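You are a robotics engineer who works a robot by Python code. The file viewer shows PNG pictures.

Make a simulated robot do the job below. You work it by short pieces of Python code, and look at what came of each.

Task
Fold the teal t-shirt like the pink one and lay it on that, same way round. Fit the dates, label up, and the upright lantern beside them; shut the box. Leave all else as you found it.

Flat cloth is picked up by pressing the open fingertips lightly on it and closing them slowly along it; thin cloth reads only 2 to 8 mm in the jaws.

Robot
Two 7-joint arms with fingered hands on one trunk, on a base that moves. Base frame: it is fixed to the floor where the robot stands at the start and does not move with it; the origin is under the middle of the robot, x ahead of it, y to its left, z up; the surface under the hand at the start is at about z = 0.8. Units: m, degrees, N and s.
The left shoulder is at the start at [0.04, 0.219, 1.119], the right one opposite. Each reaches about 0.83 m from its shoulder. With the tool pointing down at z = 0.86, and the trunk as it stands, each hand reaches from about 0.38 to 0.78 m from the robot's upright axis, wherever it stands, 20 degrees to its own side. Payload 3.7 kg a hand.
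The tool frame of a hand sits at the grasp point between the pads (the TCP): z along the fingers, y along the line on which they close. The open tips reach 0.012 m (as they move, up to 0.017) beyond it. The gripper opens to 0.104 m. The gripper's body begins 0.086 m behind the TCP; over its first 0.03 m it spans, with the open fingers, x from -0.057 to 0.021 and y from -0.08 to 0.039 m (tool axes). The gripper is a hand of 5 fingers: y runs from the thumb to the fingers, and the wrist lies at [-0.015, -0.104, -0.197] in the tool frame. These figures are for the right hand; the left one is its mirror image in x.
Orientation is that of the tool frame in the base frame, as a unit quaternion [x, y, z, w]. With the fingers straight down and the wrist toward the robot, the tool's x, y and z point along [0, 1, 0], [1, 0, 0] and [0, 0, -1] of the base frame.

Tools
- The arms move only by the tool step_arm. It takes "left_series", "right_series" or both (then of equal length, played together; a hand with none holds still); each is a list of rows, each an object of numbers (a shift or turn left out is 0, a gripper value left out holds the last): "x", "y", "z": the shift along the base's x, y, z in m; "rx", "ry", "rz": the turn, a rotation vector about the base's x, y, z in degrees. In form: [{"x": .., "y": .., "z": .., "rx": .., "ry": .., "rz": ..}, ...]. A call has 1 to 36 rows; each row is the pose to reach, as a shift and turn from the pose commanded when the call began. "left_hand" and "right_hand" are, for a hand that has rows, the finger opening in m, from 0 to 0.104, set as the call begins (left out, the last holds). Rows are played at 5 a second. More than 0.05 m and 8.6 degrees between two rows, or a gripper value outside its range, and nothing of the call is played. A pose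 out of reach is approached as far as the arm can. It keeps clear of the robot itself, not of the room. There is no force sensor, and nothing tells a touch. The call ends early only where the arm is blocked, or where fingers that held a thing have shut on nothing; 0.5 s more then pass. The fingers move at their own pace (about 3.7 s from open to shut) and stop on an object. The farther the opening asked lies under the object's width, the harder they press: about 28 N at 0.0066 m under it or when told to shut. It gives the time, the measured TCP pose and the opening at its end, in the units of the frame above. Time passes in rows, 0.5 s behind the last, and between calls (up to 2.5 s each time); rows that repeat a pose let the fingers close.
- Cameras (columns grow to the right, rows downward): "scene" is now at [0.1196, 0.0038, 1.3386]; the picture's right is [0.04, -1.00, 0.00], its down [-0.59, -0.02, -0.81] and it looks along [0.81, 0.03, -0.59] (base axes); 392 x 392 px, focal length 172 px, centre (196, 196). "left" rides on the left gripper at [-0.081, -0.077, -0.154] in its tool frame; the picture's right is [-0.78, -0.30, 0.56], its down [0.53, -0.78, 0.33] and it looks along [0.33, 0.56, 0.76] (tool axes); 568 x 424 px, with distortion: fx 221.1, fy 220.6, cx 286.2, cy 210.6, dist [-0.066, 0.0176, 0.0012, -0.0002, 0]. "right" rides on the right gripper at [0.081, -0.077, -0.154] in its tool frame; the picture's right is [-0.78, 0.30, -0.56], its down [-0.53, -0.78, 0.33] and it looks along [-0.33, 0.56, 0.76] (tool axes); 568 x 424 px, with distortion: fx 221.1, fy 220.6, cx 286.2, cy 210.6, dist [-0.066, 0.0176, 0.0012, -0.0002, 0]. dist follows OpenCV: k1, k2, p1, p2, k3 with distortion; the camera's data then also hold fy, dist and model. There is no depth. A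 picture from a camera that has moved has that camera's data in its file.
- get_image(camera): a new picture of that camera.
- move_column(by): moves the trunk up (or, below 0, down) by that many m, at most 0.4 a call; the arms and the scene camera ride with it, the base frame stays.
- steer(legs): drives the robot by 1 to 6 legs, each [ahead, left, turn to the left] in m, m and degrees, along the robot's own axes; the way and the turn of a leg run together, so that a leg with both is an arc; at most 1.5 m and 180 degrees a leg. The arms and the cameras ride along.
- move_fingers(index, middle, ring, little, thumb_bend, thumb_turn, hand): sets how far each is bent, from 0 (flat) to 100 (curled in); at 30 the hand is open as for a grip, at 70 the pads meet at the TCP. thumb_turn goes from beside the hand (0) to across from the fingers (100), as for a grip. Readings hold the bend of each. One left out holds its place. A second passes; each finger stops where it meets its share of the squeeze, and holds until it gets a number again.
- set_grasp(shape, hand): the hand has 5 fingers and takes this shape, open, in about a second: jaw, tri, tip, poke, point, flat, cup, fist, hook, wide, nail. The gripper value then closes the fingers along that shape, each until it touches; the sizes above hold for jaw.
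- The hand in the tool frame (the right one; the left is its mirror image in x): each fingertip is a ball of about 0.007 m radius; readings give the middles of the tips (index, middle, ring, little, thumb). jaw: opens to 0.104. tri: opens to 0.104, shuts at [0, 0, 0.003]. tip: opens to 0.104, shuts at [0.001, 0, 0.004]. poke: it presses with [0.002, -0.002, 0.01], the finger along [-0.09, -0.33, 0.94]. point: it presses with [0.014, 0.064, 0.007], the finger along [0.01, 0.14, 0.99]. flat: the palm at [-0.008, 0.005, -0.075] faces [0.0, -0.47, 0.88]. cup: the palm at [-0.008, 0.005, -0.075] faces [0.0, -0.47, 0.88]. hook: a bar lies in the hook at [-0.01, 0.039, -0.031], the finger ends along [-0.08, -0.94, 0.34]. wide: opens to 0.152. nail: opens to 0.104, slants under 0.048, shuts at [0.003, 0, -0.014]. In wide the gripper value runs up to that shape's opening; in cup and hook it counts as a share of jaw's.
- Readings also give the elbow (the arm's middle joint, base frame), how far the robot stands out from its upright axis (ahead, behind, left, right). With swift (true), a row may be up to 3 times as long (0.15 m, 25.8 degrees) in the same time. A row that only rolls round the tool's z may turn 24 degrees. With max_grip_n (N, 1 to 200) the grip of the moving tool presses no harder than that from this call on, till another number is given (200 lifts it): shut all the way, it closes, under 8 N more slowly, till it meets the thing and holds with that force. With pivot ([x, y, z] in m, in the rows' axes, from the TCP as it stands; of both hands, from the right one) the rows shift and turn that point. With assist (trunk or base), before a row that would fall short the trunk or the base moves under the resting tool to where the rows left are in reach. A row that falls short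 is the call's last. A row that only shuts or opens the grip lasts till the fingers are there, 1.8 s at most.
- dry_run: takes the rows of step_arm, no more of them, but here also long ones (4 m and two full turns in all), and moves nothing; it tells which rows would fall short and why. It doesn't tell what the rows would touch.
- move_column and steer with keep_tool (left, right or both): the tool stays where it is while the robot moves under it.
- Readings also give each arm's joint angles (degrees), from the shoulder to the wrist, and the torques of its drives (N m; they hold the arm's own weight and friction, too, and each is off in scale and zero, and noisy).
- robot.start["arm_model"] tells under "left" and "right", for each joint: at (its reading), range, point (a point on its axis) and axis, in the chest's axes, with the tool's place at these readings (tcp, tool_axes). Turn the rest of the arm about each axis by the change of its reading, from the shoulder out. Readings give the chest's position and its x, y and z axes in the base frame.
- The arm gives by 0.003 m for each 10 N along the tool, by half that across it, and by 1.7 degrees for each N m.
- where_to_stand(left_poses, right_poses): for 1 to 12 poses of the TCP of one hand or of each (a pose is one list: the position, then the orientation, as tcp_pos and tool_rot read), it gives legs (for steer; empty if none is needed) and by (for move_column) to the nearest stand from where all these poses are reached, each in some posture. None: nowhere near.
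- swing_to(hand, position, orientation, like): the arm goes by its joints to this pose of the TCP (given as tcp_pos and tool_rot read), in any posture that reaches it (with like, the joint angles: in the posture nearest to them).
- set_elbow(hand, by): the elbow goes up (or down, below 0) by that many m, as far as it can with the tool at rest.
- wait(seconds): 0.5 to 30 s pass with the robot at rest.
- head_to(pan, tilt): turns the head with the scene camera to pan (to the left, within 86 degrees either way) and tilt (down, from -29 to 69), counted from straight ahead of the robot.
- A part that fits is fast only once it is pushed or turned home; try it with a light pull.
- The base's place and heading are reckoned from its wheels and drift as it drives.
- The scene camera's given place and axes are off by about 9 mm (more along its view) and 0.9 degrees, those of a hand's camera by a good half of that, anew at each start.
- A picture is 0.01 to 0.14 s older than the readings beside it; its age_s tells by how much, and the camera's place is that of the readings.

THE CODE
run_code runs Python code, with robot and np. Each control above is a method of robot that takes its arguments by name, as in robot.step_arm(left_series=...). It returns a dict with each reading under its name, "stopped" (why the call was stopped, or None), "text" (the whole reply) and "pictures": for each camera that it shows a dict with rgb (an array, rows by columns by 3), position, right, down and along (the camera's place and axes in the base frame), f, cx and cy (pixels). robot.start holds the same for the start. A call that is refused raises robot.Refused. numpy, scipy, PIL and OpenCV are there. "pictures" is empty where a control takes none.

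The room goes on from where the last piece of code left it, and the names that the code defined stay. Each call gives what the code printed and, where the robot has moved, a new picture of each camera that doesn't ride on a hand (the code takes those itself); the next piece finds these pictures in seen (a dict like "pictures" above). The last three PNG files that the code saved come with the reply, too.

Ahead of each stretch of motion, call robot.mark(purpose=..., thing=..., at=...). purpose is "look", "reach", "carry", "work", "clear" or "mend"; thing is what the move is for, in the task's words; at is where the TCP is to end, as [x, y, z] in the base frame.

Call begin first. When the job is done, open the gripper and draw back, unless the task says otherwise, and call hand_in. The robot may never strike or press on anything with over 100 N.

Request:
begin()

```text
The code runs in /workdir/runs/start0.
time_s: 0.0
left_tcp_pos: [0.4226, 0.2203, 1.2488]
left_tool_rot: [0.706, 0.708, -0.001, -0.001]
left_gripper_width: 0.1036
left_shape: jaw
left_bend: [30.0, 30.0, 30.0, 30.0, 30.0, 97.0]
left_fingertips: [[-0.0067, 0.0586, 0.0027], [0.0109, 0.0583, 0.0043], [0.0281, 0.0596, -0.0002], [0.0428, 0.0568, -0.0192], [-0.0002, -0.0591, 0.0017]]
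left_joint angles: [141.0, 48.8, -91.5, 98.4, 100.4, -97.6, 50.3]
left_joint torques: [10.33, -4.98, 5.03, -3.01, -0.52, 0.68, -0.07]
left_elbow: [0.1808, 0.4451, 1.293]
right_tcp_pos: [0.4201, -0.1858, 1.2106]
right_tool_rot: [0.708, 0.706, -0.003, 0.001]
right_gripper_width: 0.1036
right_shape: jaw
right_bend: [30.0, 30.0, 30.0, 30.0, 30.0, 97.0]
right_fingertips: [[0.006, 0.0588, 0.0026], [-0.0113, 0.0579, 0.0043], [-0.0282, 0.0587, -0.0005], [-0.0426, 0.057, -0.0189], [-0.0001, -0.0596, 0.003]]
right_joint angles: [132.3, 47.2, -84.4, 105.9, -84.0, 98.4, -120.7]
right_joint torques: [10.51, -3.53, 4.88, -3.0, -0.66, -0.51, 0.03]
right_elbow: [0.209, -0.438, 1.2752]
trunk travel left (down, up): [-0.356, 0.115]
robot x, y, heading: [0.0007, 0.0001, 0.2]
stands out: [0.5, 0.37, 0.51, 0.5]
chest position: [0.0017, 0.0001, 1.1185]
chest axes: [[1.0, 0.0, -0.0012], [0.0, 1.0, -0.0001], [0.0012, 0.0001, 1.0]]
head pan, tilt: [2.1, 35.8]
at 0 s; pictures: scene
```

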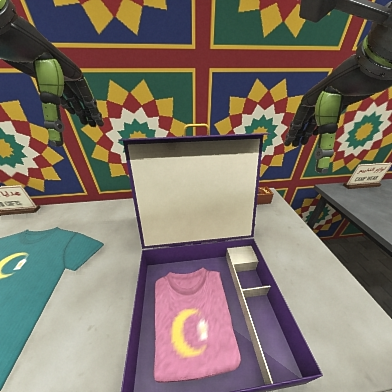

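```python
from PIL import Image
import json
print(robot.start.keys())
print(robot.start['arm_model'])
def save(p,name,scale=2):
    im=Image.fromarray(np.asarray(p['rgb']).astype('uint8'))
    im=im.resize((im.width*scale,im.height*scale),Image.LANCZOS); im.save(name)
P={}
for c in ['scene','left','right']:
    r=robot.get_image(camera=c)
    print(r['text'])
    p=r['pictures'][c]; P[c]=p
    print({k:v for k,v in p.items() if k!='rgb'})
    save(p,c+'.png',2 if c!='scene' else 3)
```

```text
dict_keys(['stopped', 'text', 'time_s', 'left_tcp_pos', 'left_tool_rot', 'left_gripper_width', 'left_shape', 'left_bend', 'left_fingertips', 'left_joint angles', 'left_joint torques', 'left_elbow', 'right_tcp_pos', 'right_tool_rot', 'right_gripper_width', 'right_shape', 'right_bend', 'right_fingertips', 'right_joint angles', 'right_joint torques', 'right_elbow', 'trunk travel left (down, up)', 'robot x, y, heading', 'stands out', 'chest position', 'chest axes', 'head pan, tilt', 'pictures', 'arm_model'])
{'left': {'at': [141.01, 48.78, -91.54, 98.36, 100.41, -97.64, 50.33], 'range': [[-66.0, 170.0], [-23.0, 147.0], [-147.0, 147.0], [2.0, 144.0], [-164.0, 164.0], [-115.0, 115.0], [-172.0, 172.0]], 'point': [[0.0386, 0.1505, 0.0007], [0.0386, 0.219, 0.0007], [0.078, 0.2906, 0.0494], [0.1798, 0.4444, 0.1747], [0.2295, 0.3861, 0.2321], [0.3147, 0.2346, 0.3292], [0.3479, 0.2347, 0.2853]], 'axis': [[0.0, -1.0, -0.0001], [-0.778, -0.0001, 0.6282], [-0.4139, -0.7522, -0.5127], [0.765, 0.0178, -0.6438], [-0.4279, 0.7611, -0.4874], [-0.6116, -0.6409, -0.4639], [-0.6027, -0.0024, 0.7979]], 'slides': [False, False, False, False, False, False, False], 'tcp': [0.4195, 0.22, 0.1321], 'tool_axes': [[-0.0042, 1.0, -0.0001], [1.0, 0.0042, 0.0012], [0.0012, -0.0001, -1.0]]}, 'right': {'at': [132.3,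 47.19, -84.43, 105.9, -84.0, 98.45, -120.73], 'range': [[-66.0, 170.0], [-23.0, 147.0], [-147.0, 147.0], [2.0, 144.0], [-164.0, 164.0], [-115.0, 115.0], [-172.0, 172.0]], 'point': [[0.0386, -0.1507, 0.0006], [0.0386, -0.2193, 0.0006], [0.0864, -0.2891, 0.0442], [0.2074, -0.4385, 0.1571], [0.2495, -0.3691, 0.2081], [0.3128, -0.1996, 0.2911], [0.3459, -0.1999, 0.2472]], 'axis': [[0.0, -1.0, -0.0001], [0.6739, 0.0001, -0.7388], [0.502, -0.7337, 0.4579], [-0.7234, -0.0661, 0.6873], [0.3183, 0.8514, 0.4169], [-0.685, 0.5106, -0.5197], [0.6015, -0.0063, -0.7989]], 'slides': [False, False, False, False, False, False, False], 'tcp': [0.4172, -0.186, 0.0937], 'tool_axes': [[0.0035, 1.0, -0.0052], [1.0, -0.0035, -0.0004], [-0.0004, -0.0052, -1.0]]}}
taken
{'position': array([0.1196, 0.0038, 1.3386]), 'right': array([ 3.720e-02, -9.993e-01,  1.000e-04]), 'down': array([-0.5851, -0.0218, -0.8106]), 'along': array([ 0.8101,  0.0301, -0.5855]), 'f': 172.0, 'cx': 196.0, 'cy': 196.0, 'age_s': 0.11}
taken
{'position': array([0.3459, 0.1385, 1.4032]), 'right': array([-0.293 , -0.7784, -0.5553]), 'down': array([-0.7795,  0.5308, -0.3328]), 'along': array([ 0.5537,  0.3353, -0.7622]), 'f': 221.1, 'cx': 286.2, 'cy': 210.6, 'fy': 220.6, 'dist': array([-0.066 ,  0.0176,  0.0012, -0.0002,  0.    ]), 'model': 'radial', 'age_s': 0.088}
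taken
{'position': array([ 0.3445, -0.1031,  1.3647]), 'right': array([ 0.2945, -0.7732,  0.5615]), 'down': array([-0.7793, -0.5344, -0.3272]), 'along': array([ 0.553 , -0.3412, -0.76  ]), 'f': 221.1, 'cx': 286.2, 'cy': 210.6, 'fy': 220.6, 'dist': array([-0.066 ,  0.0176,  0.0012, -0.0002,  0.    ]), 'model': 'radial', 'age_s': 0.09}
at 0 s; pictures: scene.png, left.png, right.png
```

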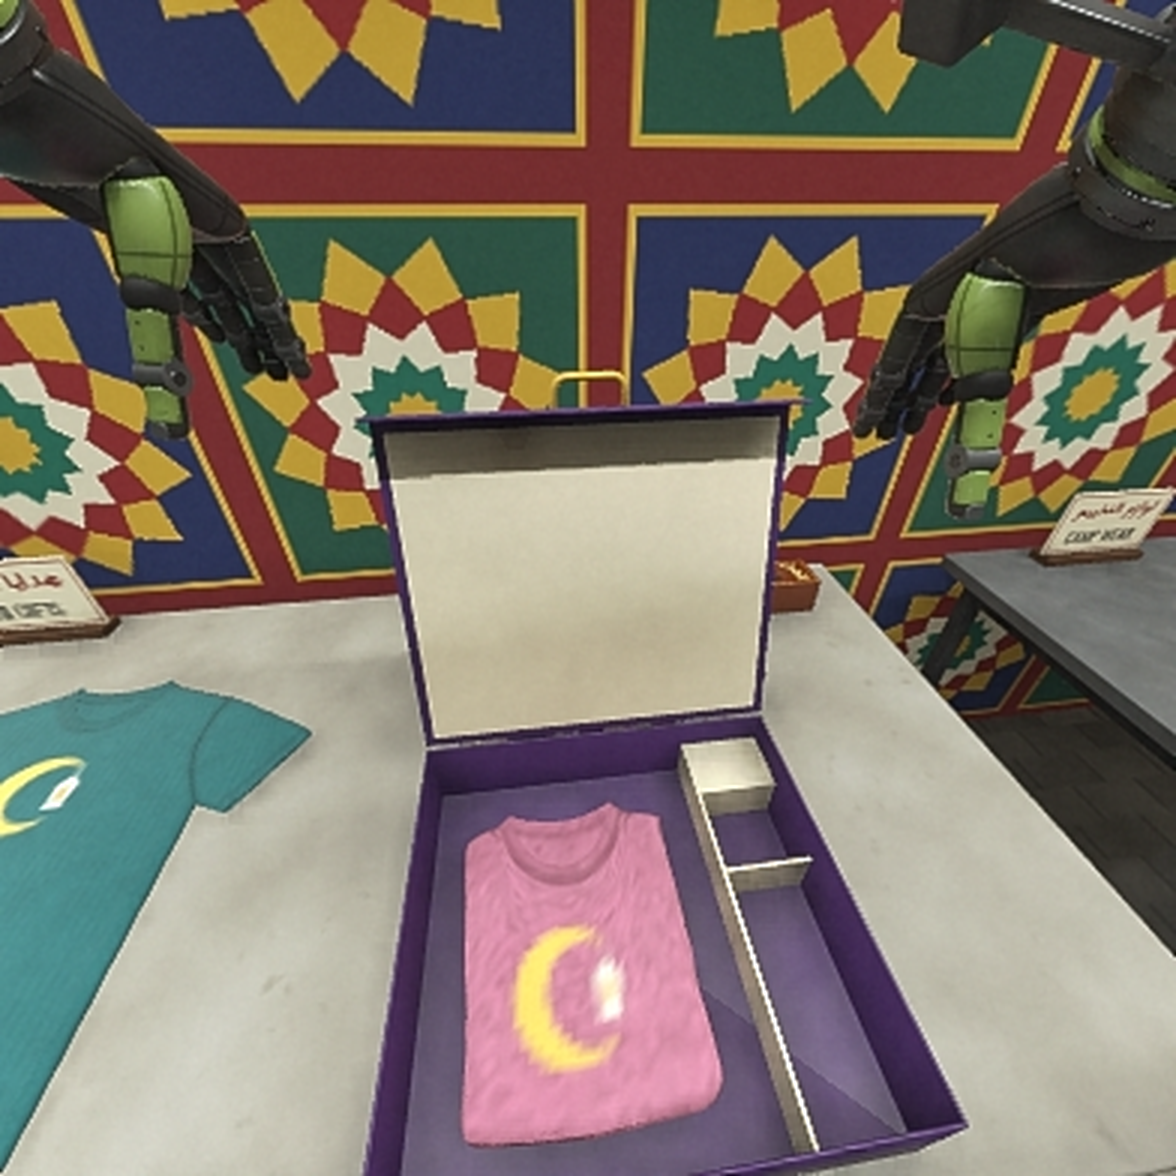

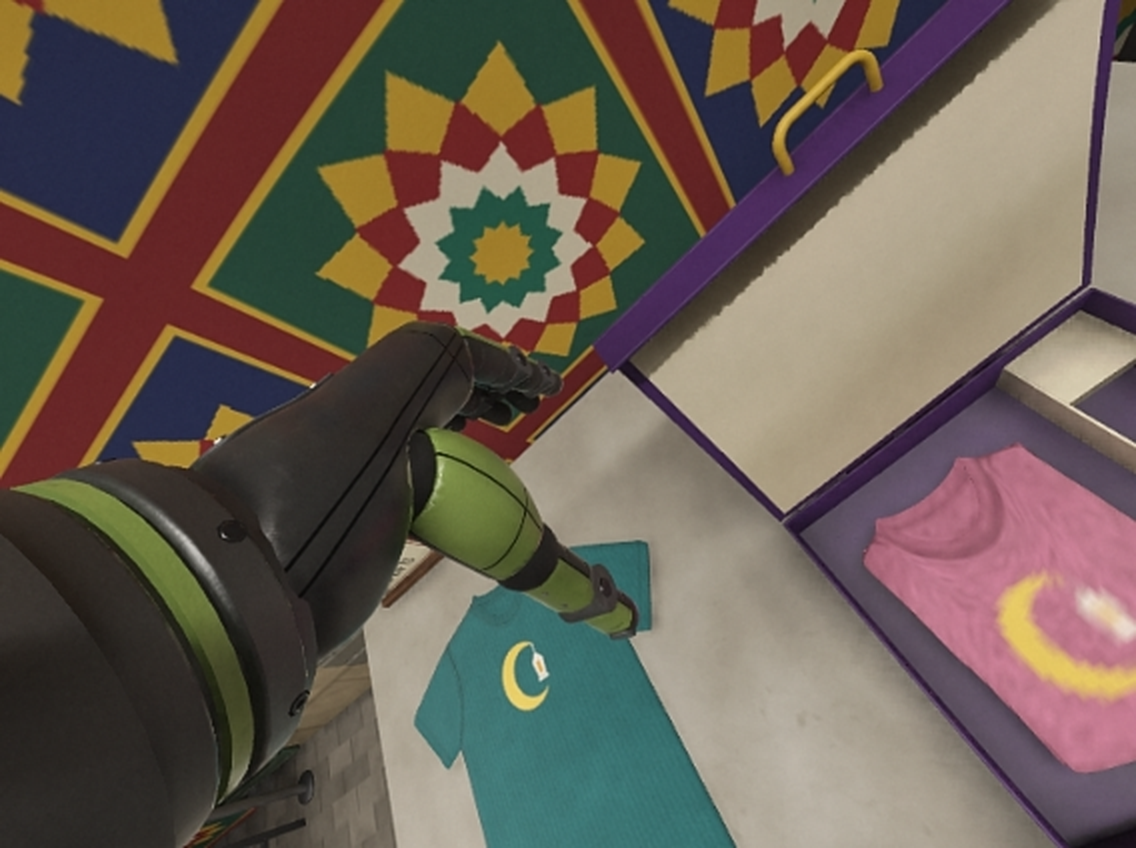

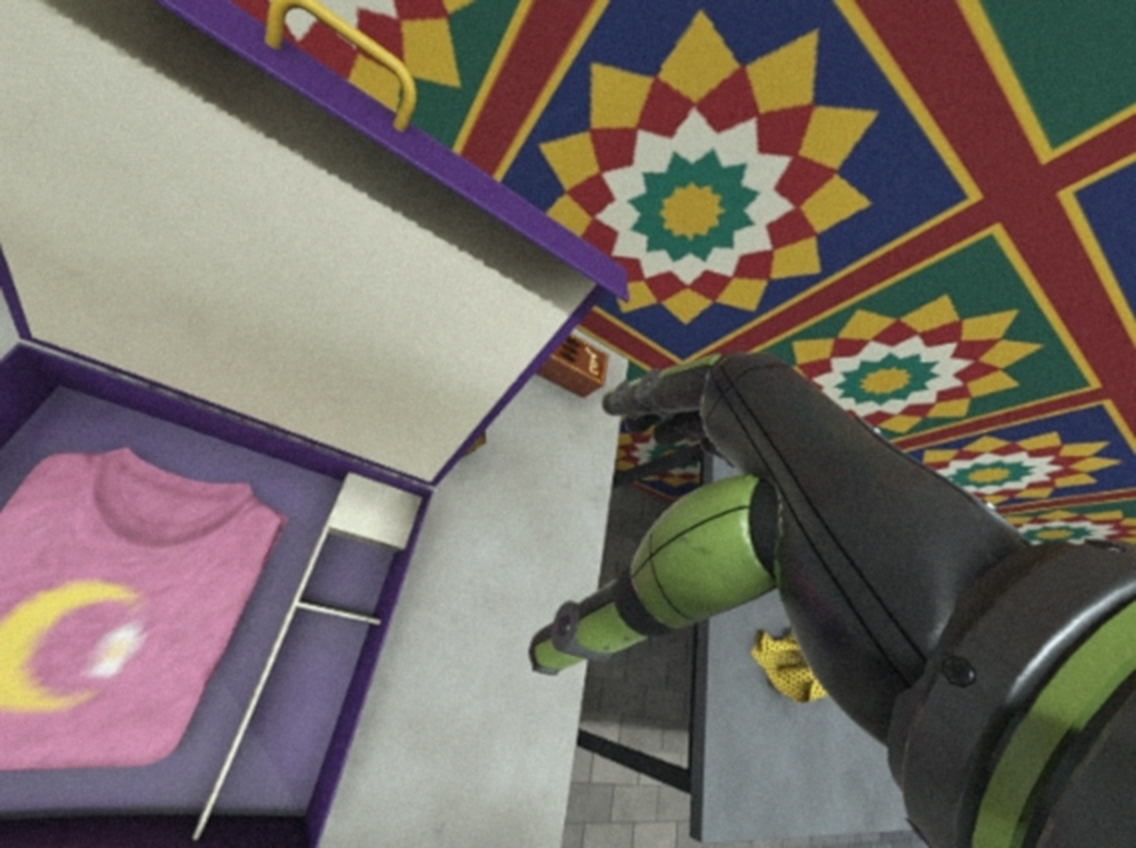

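```python
import cv2
from scipy.spatial.transform import Rotation as R
def ray(p,u,v):
    if 'dist' in p:
        K=np.array([[p['f'],0,p['cx']],[0,p['fy'],p['cy']],[0,0,1]])
        x,y=cv2.undistortPoints(np.array([[[u,v]]],float),K,np.array(p['dist'])).ravel()
    else:
        x=(u-p['cx'])/p['f']; y=(v-p['cy'])/p['f']
    d=np.array(p['along'])+x*np.array(p['right'])+y*np.array(p['down'])
    return np.array(p['position']),d/np.linalg.norm(d)
def onz(p,u,v,z):
    o,d=ray(p,u,v); return o+d*(z-o[2])/d[2]
def proj(p,X):
    X=np.atleast_2d(np.array(X,float))-np.array(p['position'])
    z=X@np.array(p['along']); x=X@np.array(p['right'])/z; y=X@np.array(p['down'])/z
    if 'dist' in p:
        k1,k2,p1,p2,k3=p['dist']; r2=x*x+y*y; s=1+k1*r2+k2*r2*r2+k3*r2**3
        xd=x*s+2*p1*x*y+p2*(r2+2*x*x); yd=y*s+p1*(r2+2*y*y)+2*p2*x*y
        out=np.stack([p['cx']+p['f']*xd,p['cy']+p['fy']*yd],1)
        out[r2>5]=-1e4
    else: out=np.stack([p['cx']+p['f']*x,p['cy']+p['f']*y],1)
    out[z<=0.01]=-1e4
    return out
def tri(*obs):
    A=np.zeros((3,3));b=np.zeros(3);rs=[]
    for p,u,v in obs:
        o,d=ray(p,u,v);M=np.eye(3)-np.outer(d,d);A+=M;b+=M@o;rs.append((o,M))
    X=np.linalg.solve(A,b)
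    return X.round(4),[round(float(np.linalg.norm(M@(X-o))),4) for o,M in rs]
from PIL import ImageDraw
def ortho(p,z,x0,x1,y0,y1,name=None,res=0.001,grid=0.05):
    xs=np.arange(x1,x0,-res); ys=np.arange(y1,y0,-res)
    X,Y=np.meshgrid(xs,ys,indexing='ij')
    uv=proj(p,np.stack([X.ravel(),Y.ravel(),np.full(X.size,z)],1)).astype('float32')
    im=cv2.remap(np.asarray(p['rgb']).astype('uint8'),uv[:,0].reshape(X.shape),uv[:,1].reshape(X.shape),cv2.INTER_CUBIC)
    I=Image.fromarray(im)
    if grid:
        D=ImageDraw.Draw(I,'RGBA')
        for x in np.arange(np.ceil(x0/grid)*grid,x1,grid):
            r=(x1-x)/res; D.line([(0,r),(I.width,r)],fill=(255,255,255,70)); D.text((2,r-11),'%.2f'%x,fill=(255,0,0,255))
        for y in np.arange(np.ceil(y0/grid)*grid,y1,grid):
            c=(y1-y)/res; D.line([(c,0),(c,I.height)],fill=(255,255,255,70)); D.text((c+2,2),'%.2f'%y,fill=(255,0,0,255))
    if name: I.save(name)
    return I
def crop(p,u0,v0,u1,v1,name,scale=6):
    im=Image.fromarray(np.asarray(p['rgb']).astype('uint8')).crop((u0,v0,u1,v1))
    im=im.resize((im.width*scale,im.height*scale),Image.BICUBIC); im.save(name)
def pic(c):
    return robot.get_image(camera=c)['pictures'][c]
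robot.mark(purpose='look',thing='teal t-shirt',at=[0.4226,0.2203,1.2488])
r=robot.head_to(pan=48,tilt=50)
print(r['text'])
P['s1']=pic('scene'); save(P['s1'],'a.png',3)
ortho(P['s1'],0.8,0.0,1.1,-0.2,1.1,'b.png')
```

```text
time_s: 1.5
left_tcp_pos: [0.423, 0.2204, 1.2487]
left_tool_rot: [0.706, 0.708, -0.001, -0.001]
left_gripper_width: 0.1036
left_shape: jaw
left_bend: [30.0, 30.0, 30.0, 30.0, 30.0, 97.0]
left_fingertips: [[-0.0067, 0.0586, 0.0027], [0.0109, 0.0583, 0.0043], [0.0281, 0.0596, -0.0002], [0.0428, 0.0568, -0.0192], [-0.0002, -0.0591, 0.0017]]
left_joint angles: [140.9, 48.7, -91.6, 98.2, 100.4, -97.6, 50.2]
left_joint torques: [10.2, -5.17, 5.01, -3.06, -0.48, 0.67, -0.02]
left_elbow: [0.182, 0.4439, 1.2931]
right_tcp_pos: [0.4206, -0.1857, 1.2105]
right_tool_rot: [0.708, 0.706, -0.003, 0.001]
right_gripper_width: 0.1036
right_shape: jaw
right_bend: [30.0, 30.0, 30.0, 30.0, 30.0, 97.0]
right_fingertips: [[0.006, 0.0588, 0.0026], [-0.0113, 0.0579, 0.0043], [-0.0282, 0.0587, -0.0005], [-0.0426, 0.057, -0.0189], [-0.0001, -0.0596, 0.003]]
right_joint angles: [132.3, 47.1, -84.5, 105.8, -84.0, 98.4, -120.8]
right_joint torques: [10.08, -3.83, 4.91, -2.76, -0.63, -0.44, 0.04]
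right_elbow: [0.209, -0.438, 1.2752]
trunk travel left (down, up): [-0.356, 0.115]
robot x, y, heading: [0.0007, 0.0001, 0.2]
stands out: [0.5, 0.37, 0.51, 0.5]
chest position: [0.0017, 0.0002, 1.1185]
chest axes: [[1.0, 0.0, -0.0012], [0.0, 1.0, -0.0001], [0.0012, 0.0001, 1.0]]
head pan, tilt: [47.9, 50.0]
at 2 s; pictures: scene, a.png, b.png
```

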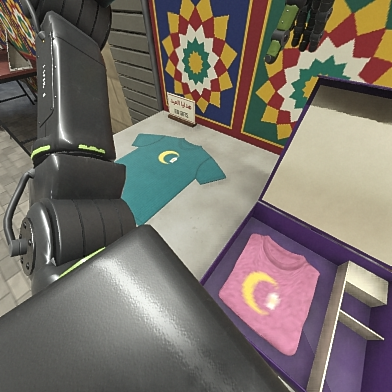

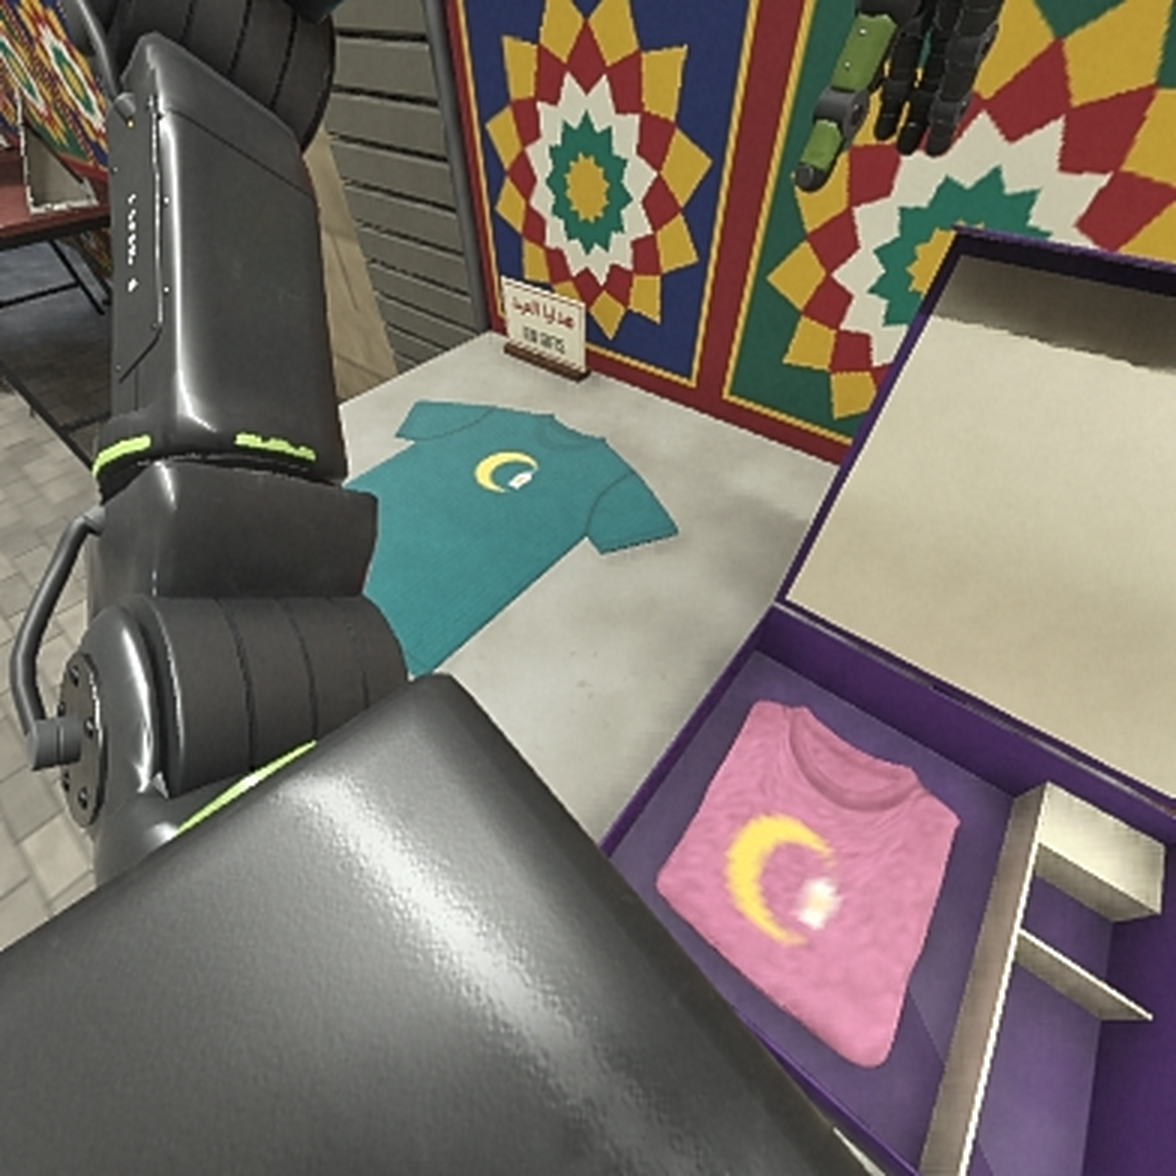

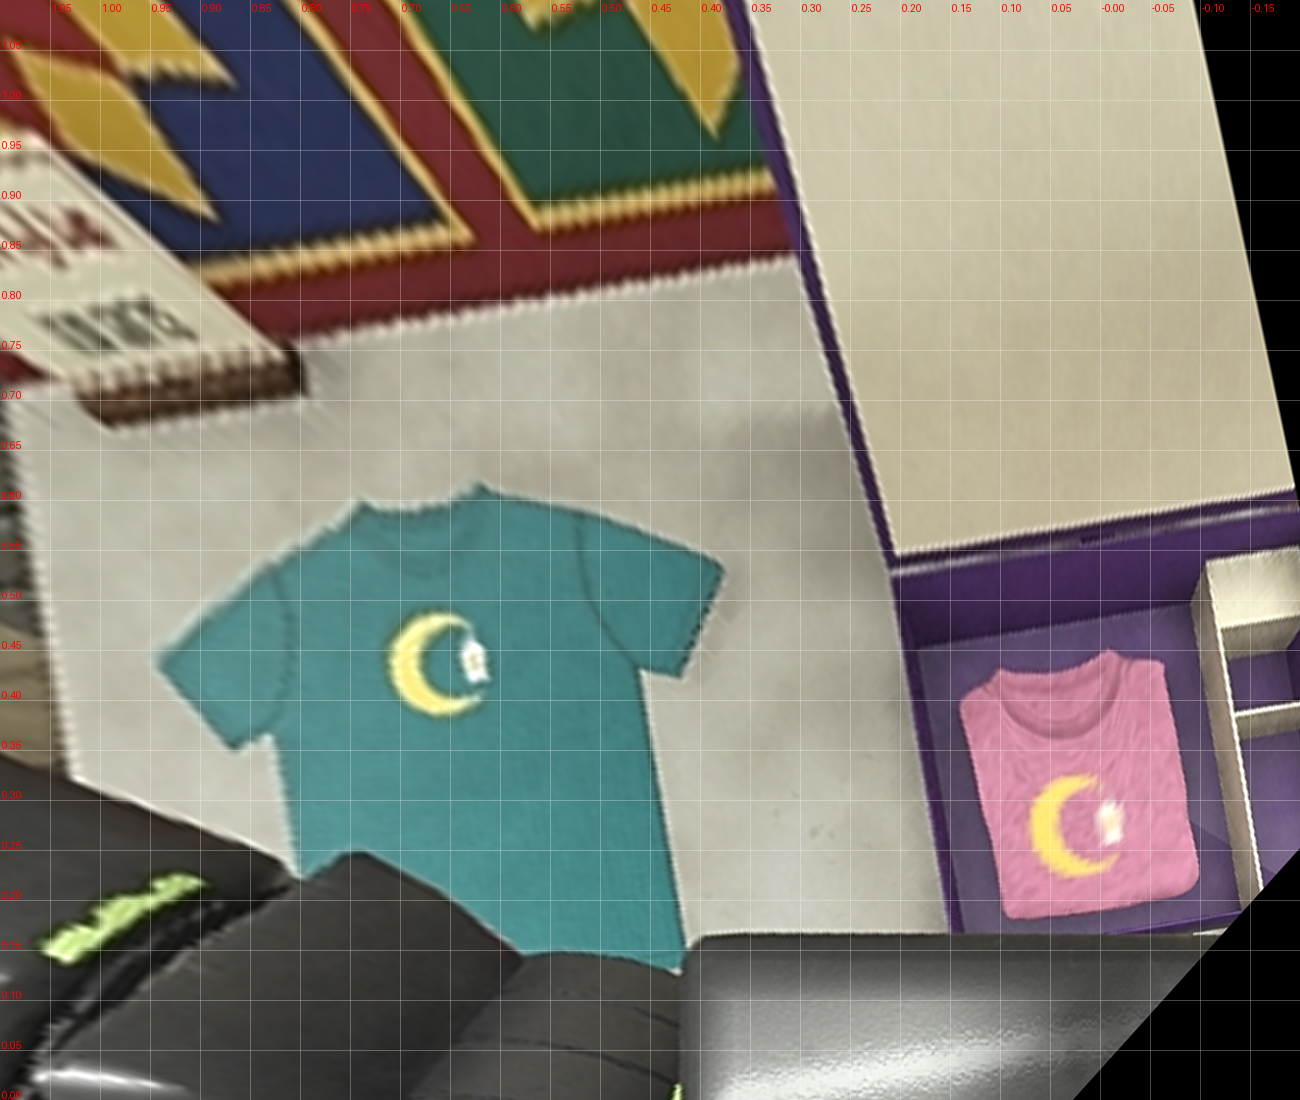

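```python
s0,l0,r0,s1=P['scene'],P['left'],P['right'],P['s1']
def T(*o): return tri(*[(p,u/s,v/s) for p,u,v,s in o])
print('sleeve tip R',T((s0,312,731,3),(l0,649,541,2),(s1,678,533,3)))
print('sleeve low R',T((s0,228,812,3),(l0,651,630,2),(s1,603,554,3)))
print('sleeve tip L',T((l0,415,721,2),(s1,416,402,3)))
print('sleeve low L',T((l0,447,769,2),(s1,396,435,3)))
print('box back left top',T((s0,428,748,3),(l0,783,521,2),(r0,22,341,2),(s1,778,604,3)))
print('box back right top',T((s0,762,716,3),(l0,1090,287,2),(r0,434,487,2)))
print('lid top left',T((s0,371,421,3),(l0,612,372,2),(s1,955,228,3)))
print('lid top right',T((s0,803,402,3),(r0,627,299,2)))
print('handle left foot',T((s0,556,408,3),(l0,787,172,2),(r0,273,46,2)))
print('handle right foot',T((s0,625,405,3),(l0,875,90,2),(r0,401,128,2)))
print('pink collar R',T((s0,610,803,3),(l0,1018,444,2),(r0,247,484,2),(s1,912,765,3)))
print('pink collar L',T((s0,510,817,3),(l0,958,458,2),(r0,126,449,2),(s1,803,704,3)))
print('divider cross',T((s0,725,868,3),(r0,298,604,2),(s1,1020,932,3)))
print('divider cross R',T((s0,811,858,3),(r0,380,622,2),(s1,1152,1017,3)))
print('div front',T((s0,817,1148,3),(r0,197,838,2)))
print('dates corner',T((s0,820,580,3),(r0,601,385,2)))
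ortho(l0,0.8,0.0,1.1,-0.2,1.1,'a.png')
ortho(r0,0.8,0.0,1.1,-1.0,0.3,'b.png')
crop(r0,200,130,340,260,'c.png',8)
```

```text
sleeve tip R (array([0.5217, 0.3594, 0.817 ]), [0.0034, 0.0086, 0.0065])
sleeve low R (array([0.4166, 0.4034, 0.8135]), [0.0021, 0.0056, 0.0036])
sleeve tip L (array([0.4275, 0.9021, 0.8087]), [0.0119, 0.0119])
sleeve low L (array([0.3432, 0.8202, 0.8196]), [0.0091, 0.0091])
box back left top (array([0.4555, 0.1773, 0.8789]), [0.0089, 0.001, 0.013, 0.0052])
box back right top (array([ 0.522 , -0.1871,  0.8663]), [0.0053, 0.0024, 0.0071])
lid top left (array([0.499 , 0.1869, 1.2132]), [0.0061, 0.0031, 0.0034])
lid top right (array([ 0.5491, -0.1646,  1.2158]), [0.0109, 0.0109])
handle left foot (array([0.5587, 0.0446, 1.1968]), [0.0104, 0.004, 0.0102])
handle right foot (array([ 0.5711, -0.0166,  1.1962]), [0.0114, 0.0043, 0.011])
pink collar R (array([ 0.4263, -0.0224,  0.8491]), [0.0155, 0.0254, 0.013, 0.0207])
pink collar L (array([0.4025, 0.0625, 0.8825]), [0.0307, 0.0614, 0.0122, 0.0418])
divider cross (array([ 0.362 , -0.1244,  0.837 ]), [0.0081, 0.0106, 0.0025])
divider cross R (array([ 0.375 , -0.2059,  0.8397]), [0.0056, 0.0089, 0.0033])
div front (array([ 0.1831, -0.1555,  0.8311]), [0.0082, 0.0082])
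dates corner (array([ 0.7917, -0.3401,  0.8769]), [0.0064, 0.0064])
at 2 s; pictures: a.png, b.png, c.png
```

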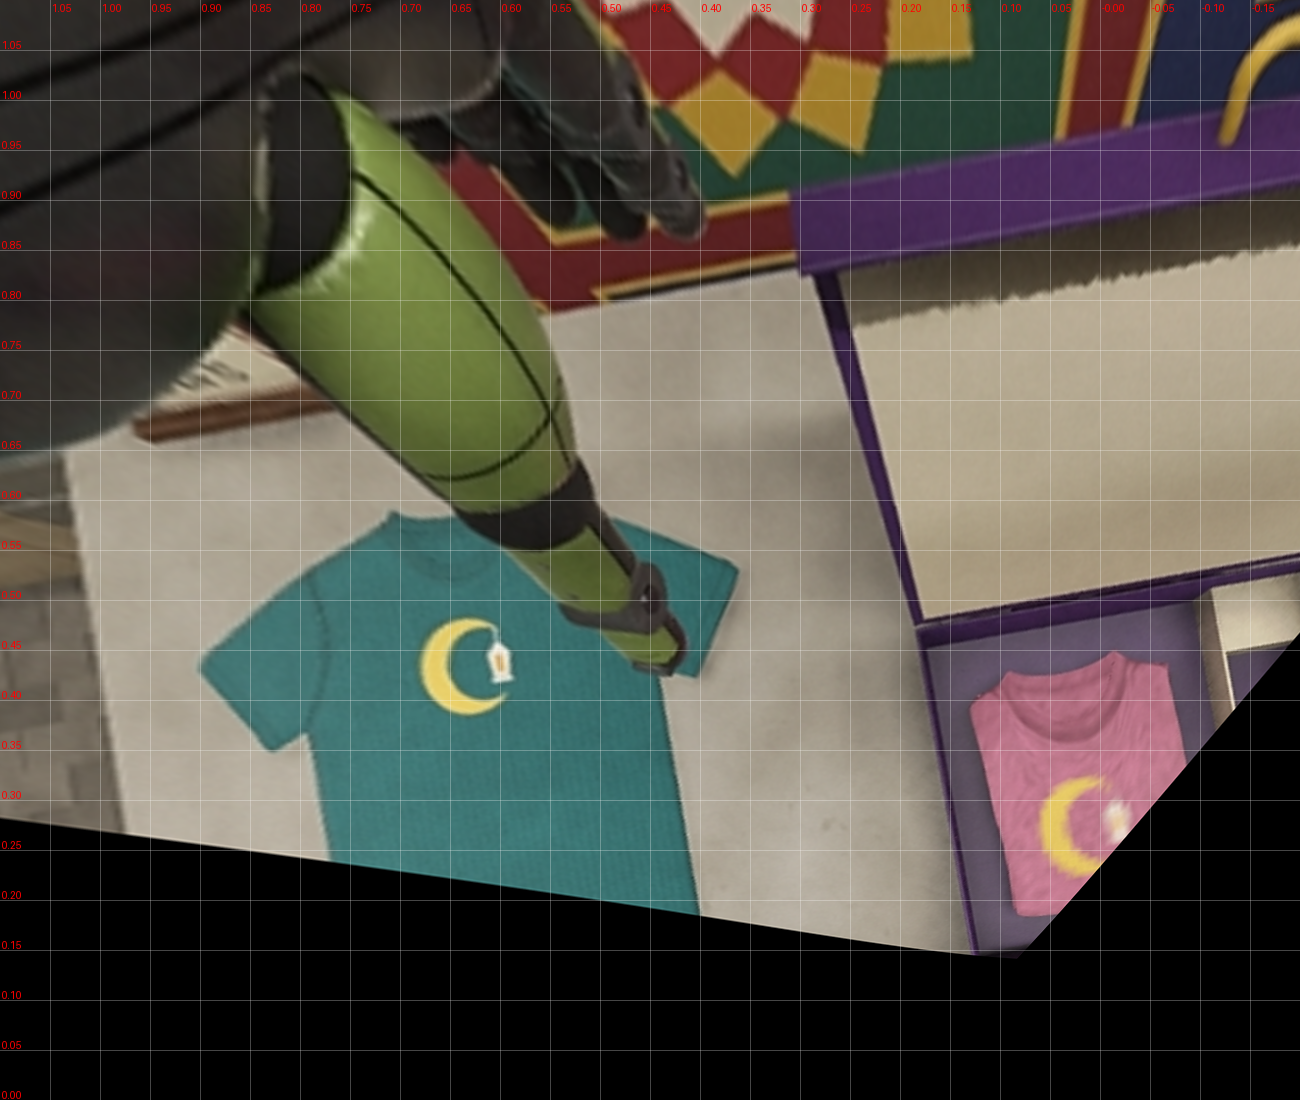

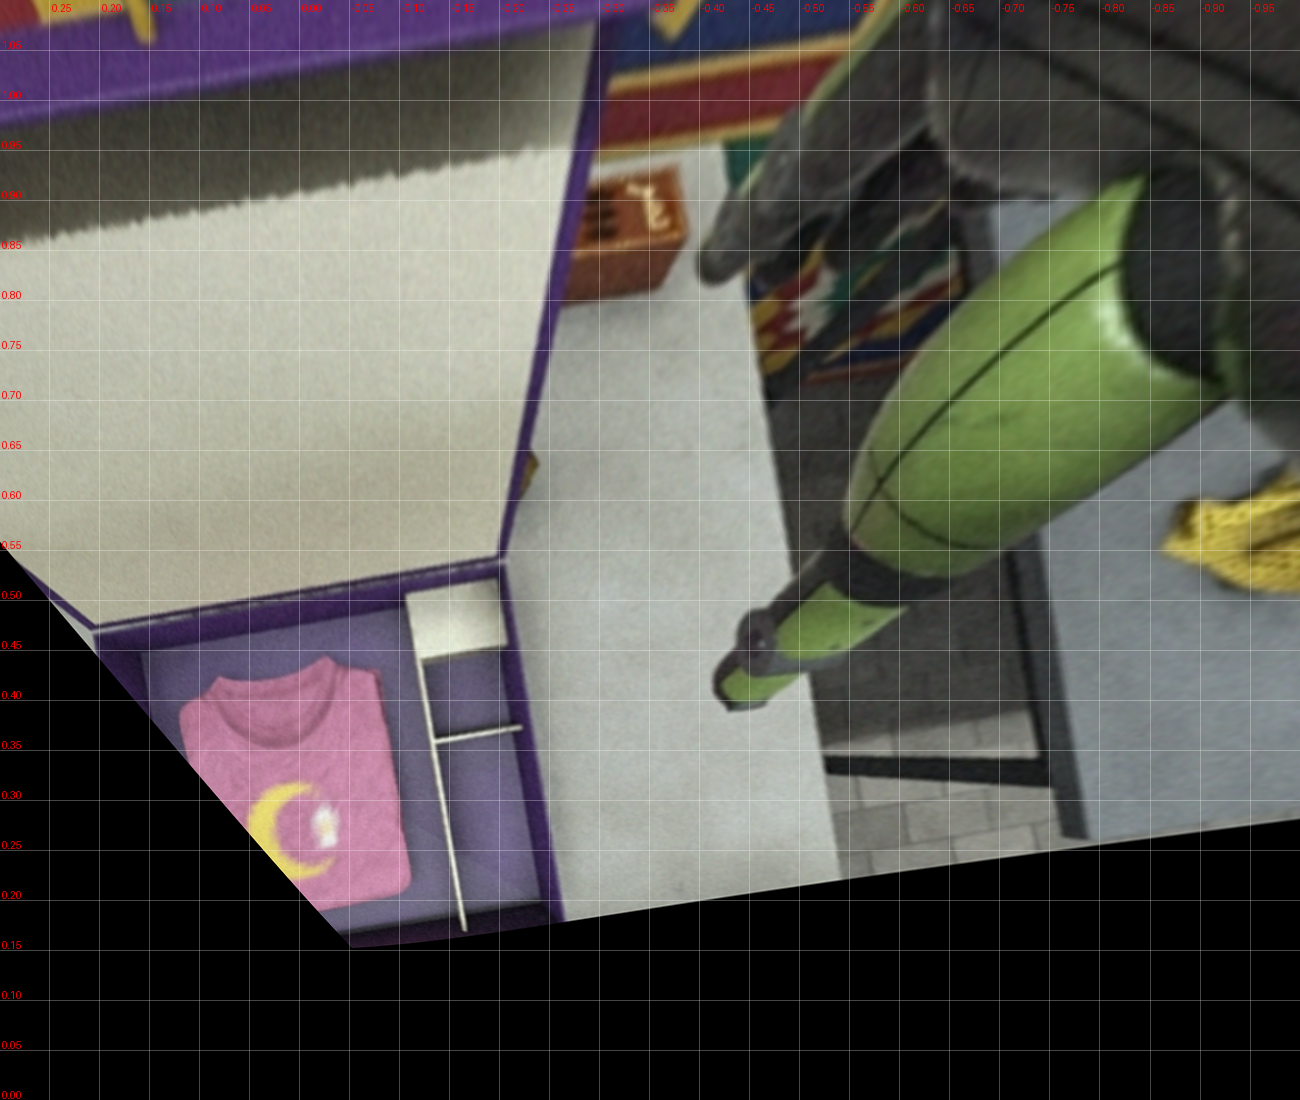

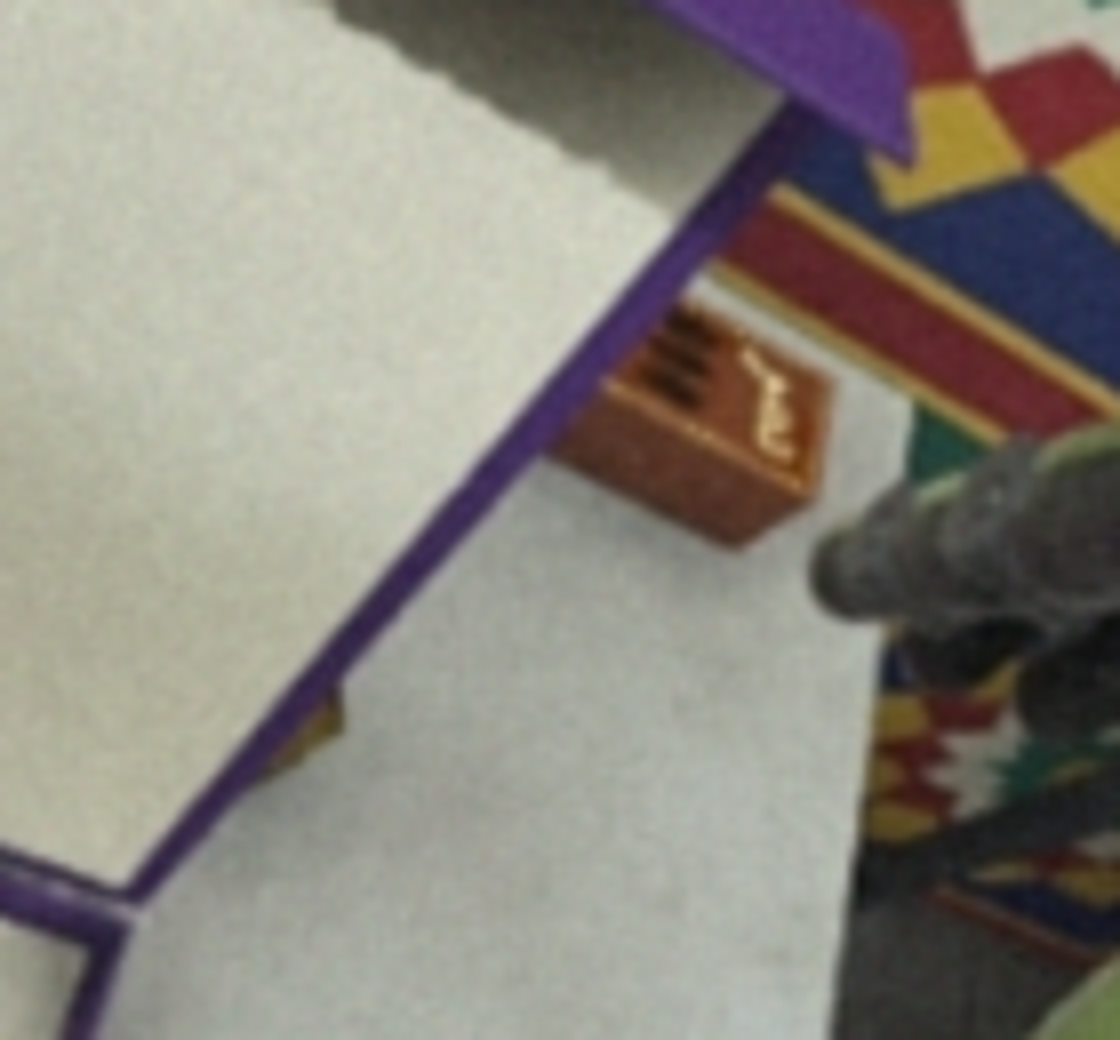

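```python
import time
def brief(r):
    ks=['time_s','stopped','left_tcp_pos','left_tool_rot','left_gripper_width','right_tcp_pos','right_tool_rot','right_gripper_width','robot x, y, heading','chest position','left_joint angles','right_joint angles','left_elbow','right_elbow']
    for k in ks:
        if k in r: print(k,r[k])
S={}
def upd(r):
    S.update({k:v for k,v in r.items() if k not in('pictures',)}); return r
robot.mark(purpose='reach',thing='teal t-shirt',at=[0.12,0.29,1.25])
t=time.time()
r=upd(robot.steer(legs=[[-0.27,0.0,9.0]])); brief(r)
r=upd(robot.head_to(pan=20,tilt=55))
print(time.time()-t)
P['s2']=pic('scene'); save(P['s2'],'a.png',3)
P['l2']=pic('left'); save(P['l2'],'b.png',2)
P['r2']=pic('right'); save(P['r2'],'c.png',2)
```

```text
time_s 4.1
stopped None
left_tcp_pos [0.1145, 0.262, 1.2492]
left_tool_rot [0.648, 0.762, -0.001, -0.001]
left_gripper_width 0.1036
right_tcp_pos [0.176, -0.1395, 1.2111]
right_tool_rot [0.651, 0.759, -0.003, 0.001]
right_gripper_width 0.1036
robot x, y, heading [-0.2695, -0.0233, 9.2]
chest position [-0.2672, -0.0215, 1.1185]
left_joint angles [141.0, 48.8, -91.6, 98.3, 100.4, -97.6, 50.3]
right_joint angles [132.3, 47.1, -84.4, 105.8, -84.0, 98.5, -120.8]
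left_elbow [-0.1579, 0.446, 1.2931]
right_elbow [0.007, -0.4221, 1.2749]
2.6441075801849365
at 5 s; pictures: scene, a.png, b.png, c.png
```

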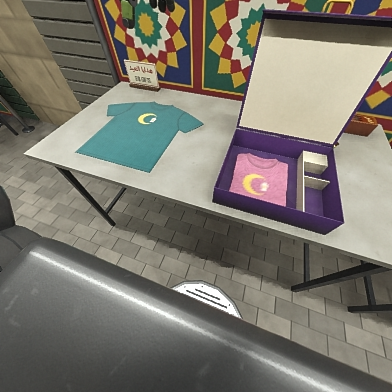

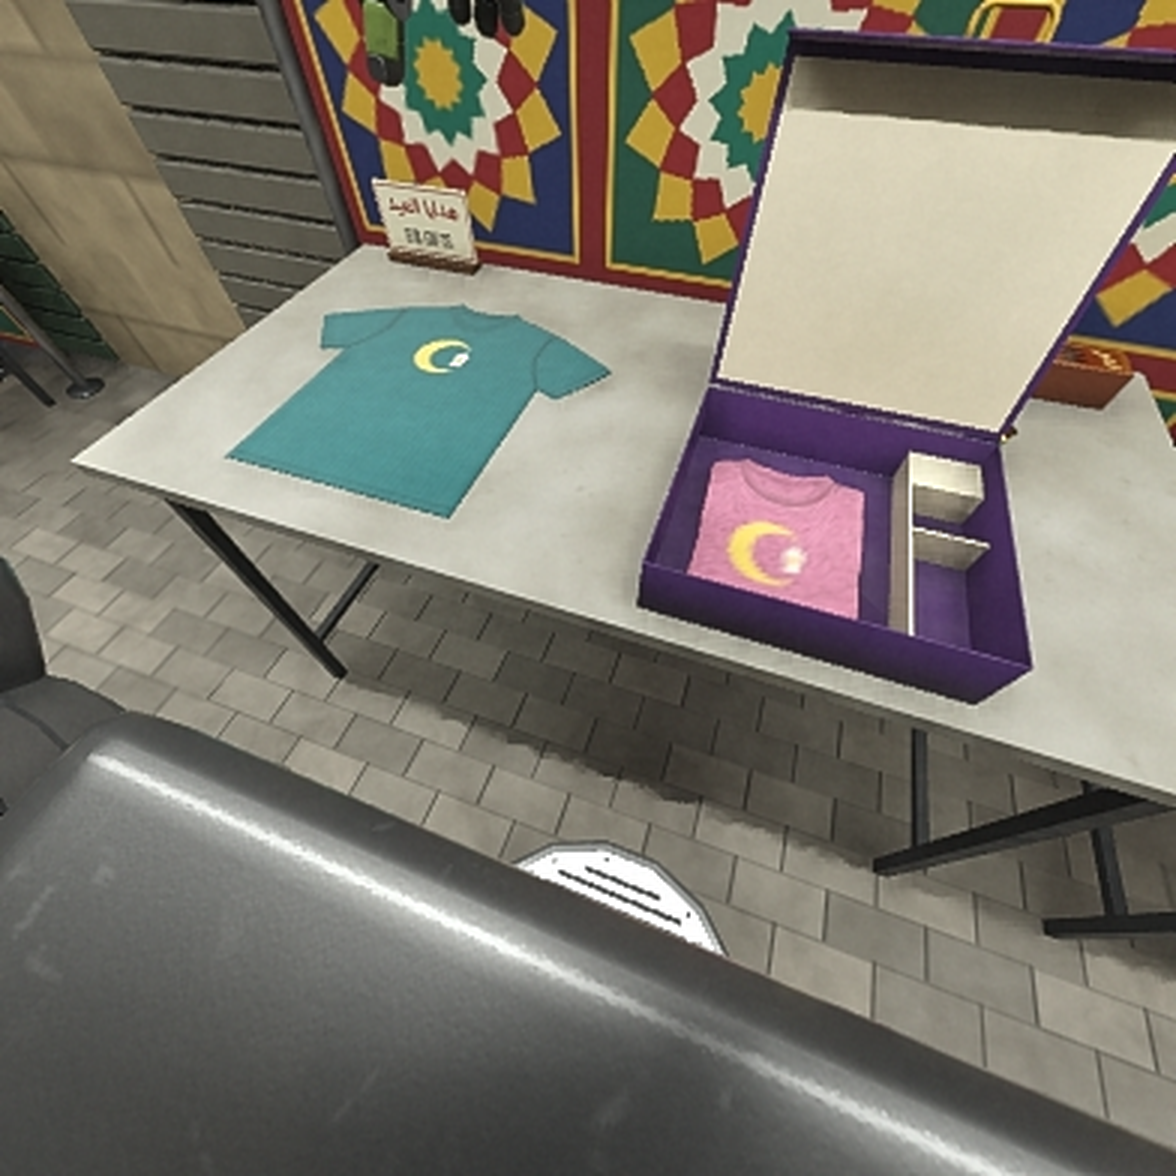

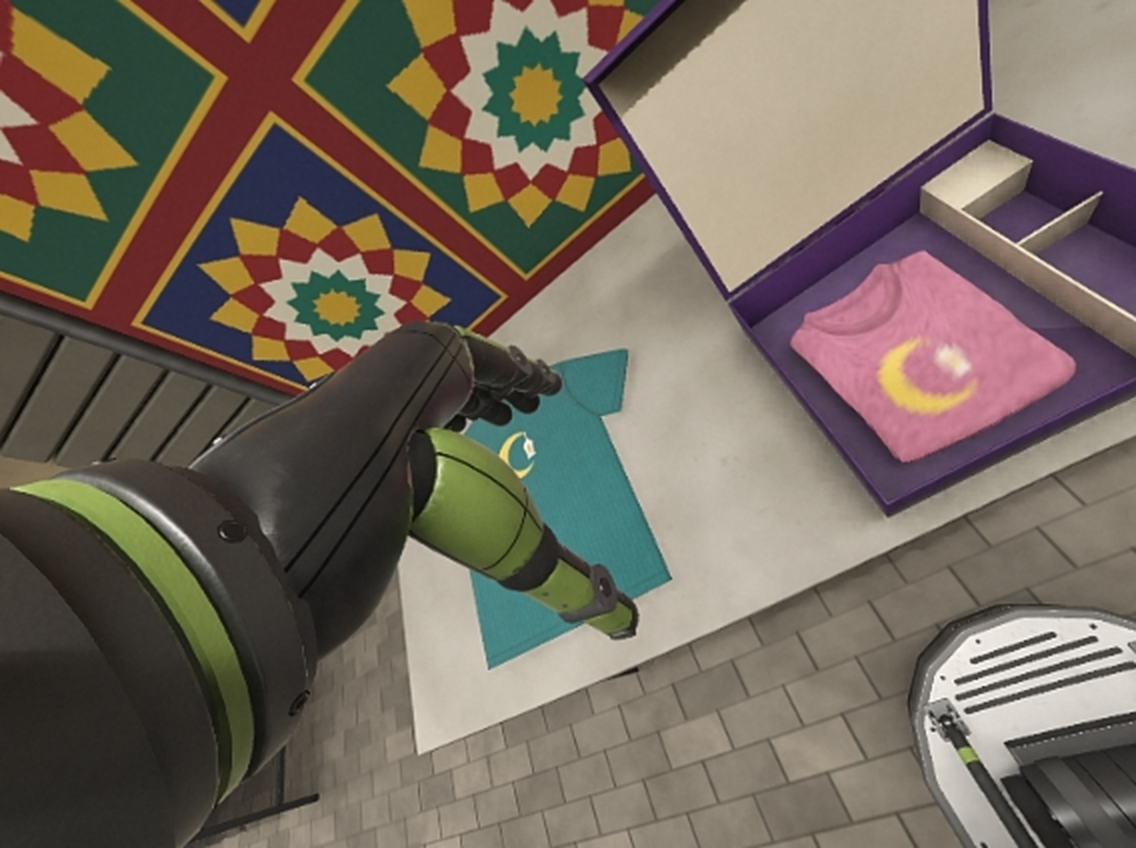

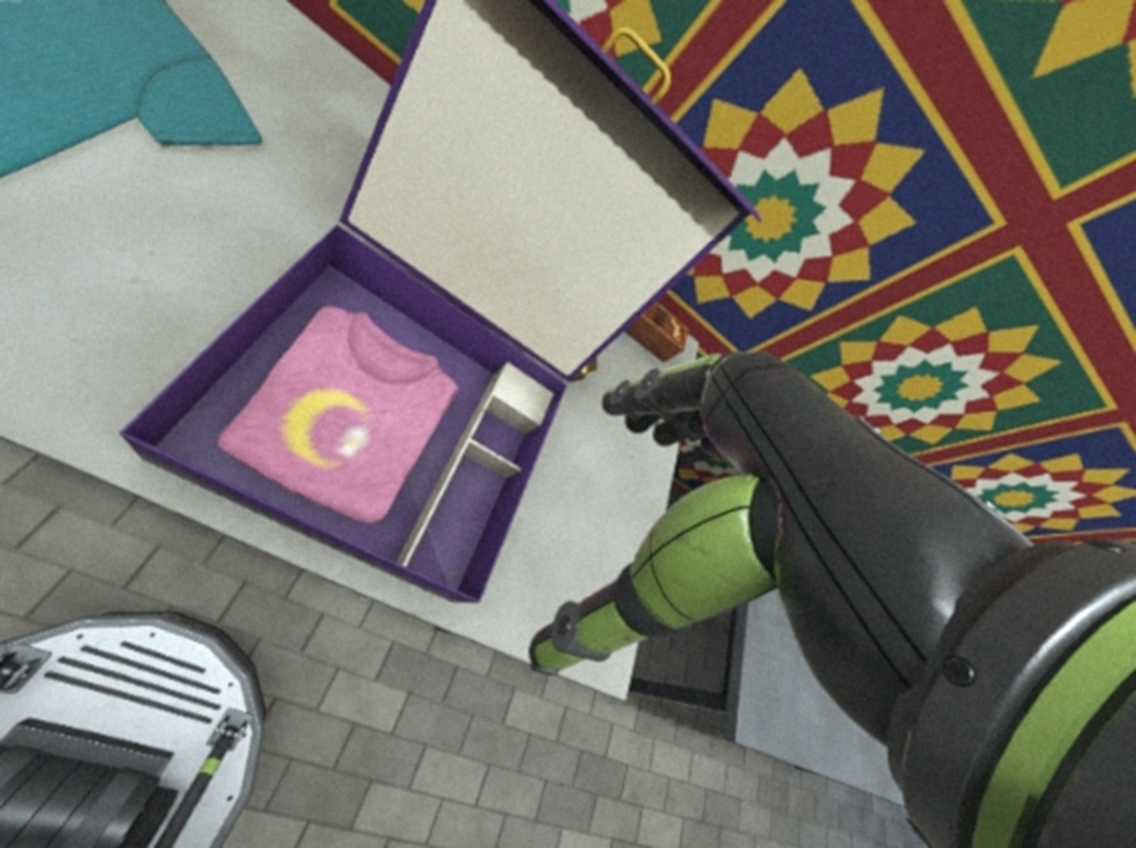

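```python
TH=np.radians(9.5)
Rz=np.array([[np.cos(TH),-np.sin(TH),0],[np.sin(TH),np.cos(TH),0],[0,0,1]])
def W(u,v,z): return Rz@np.array([u,v,z])
def U(X): return (np.array(X)@Rz)
def tcam(p):
    q=dict(p)
    for k in ['position','right','down','along']: q[k]=U(p[k])
    return q
ortho(tcam(P['s2']),0.8,0.0,1.0,-0.65,1.05,'a.png',res=0.00125)
ortho(tcam(P['l2']),0.8,0.0,1.0,-0.65,1.05,'b.png',res=0.00125)
ortho(tcam(P['s2']),0.0,-0.8,1.6,-1.0,2.4,'c.png',res=0.003,grid=0.2)
```

```text
at 5 s; pictures: a.png, b.png, c.png
```

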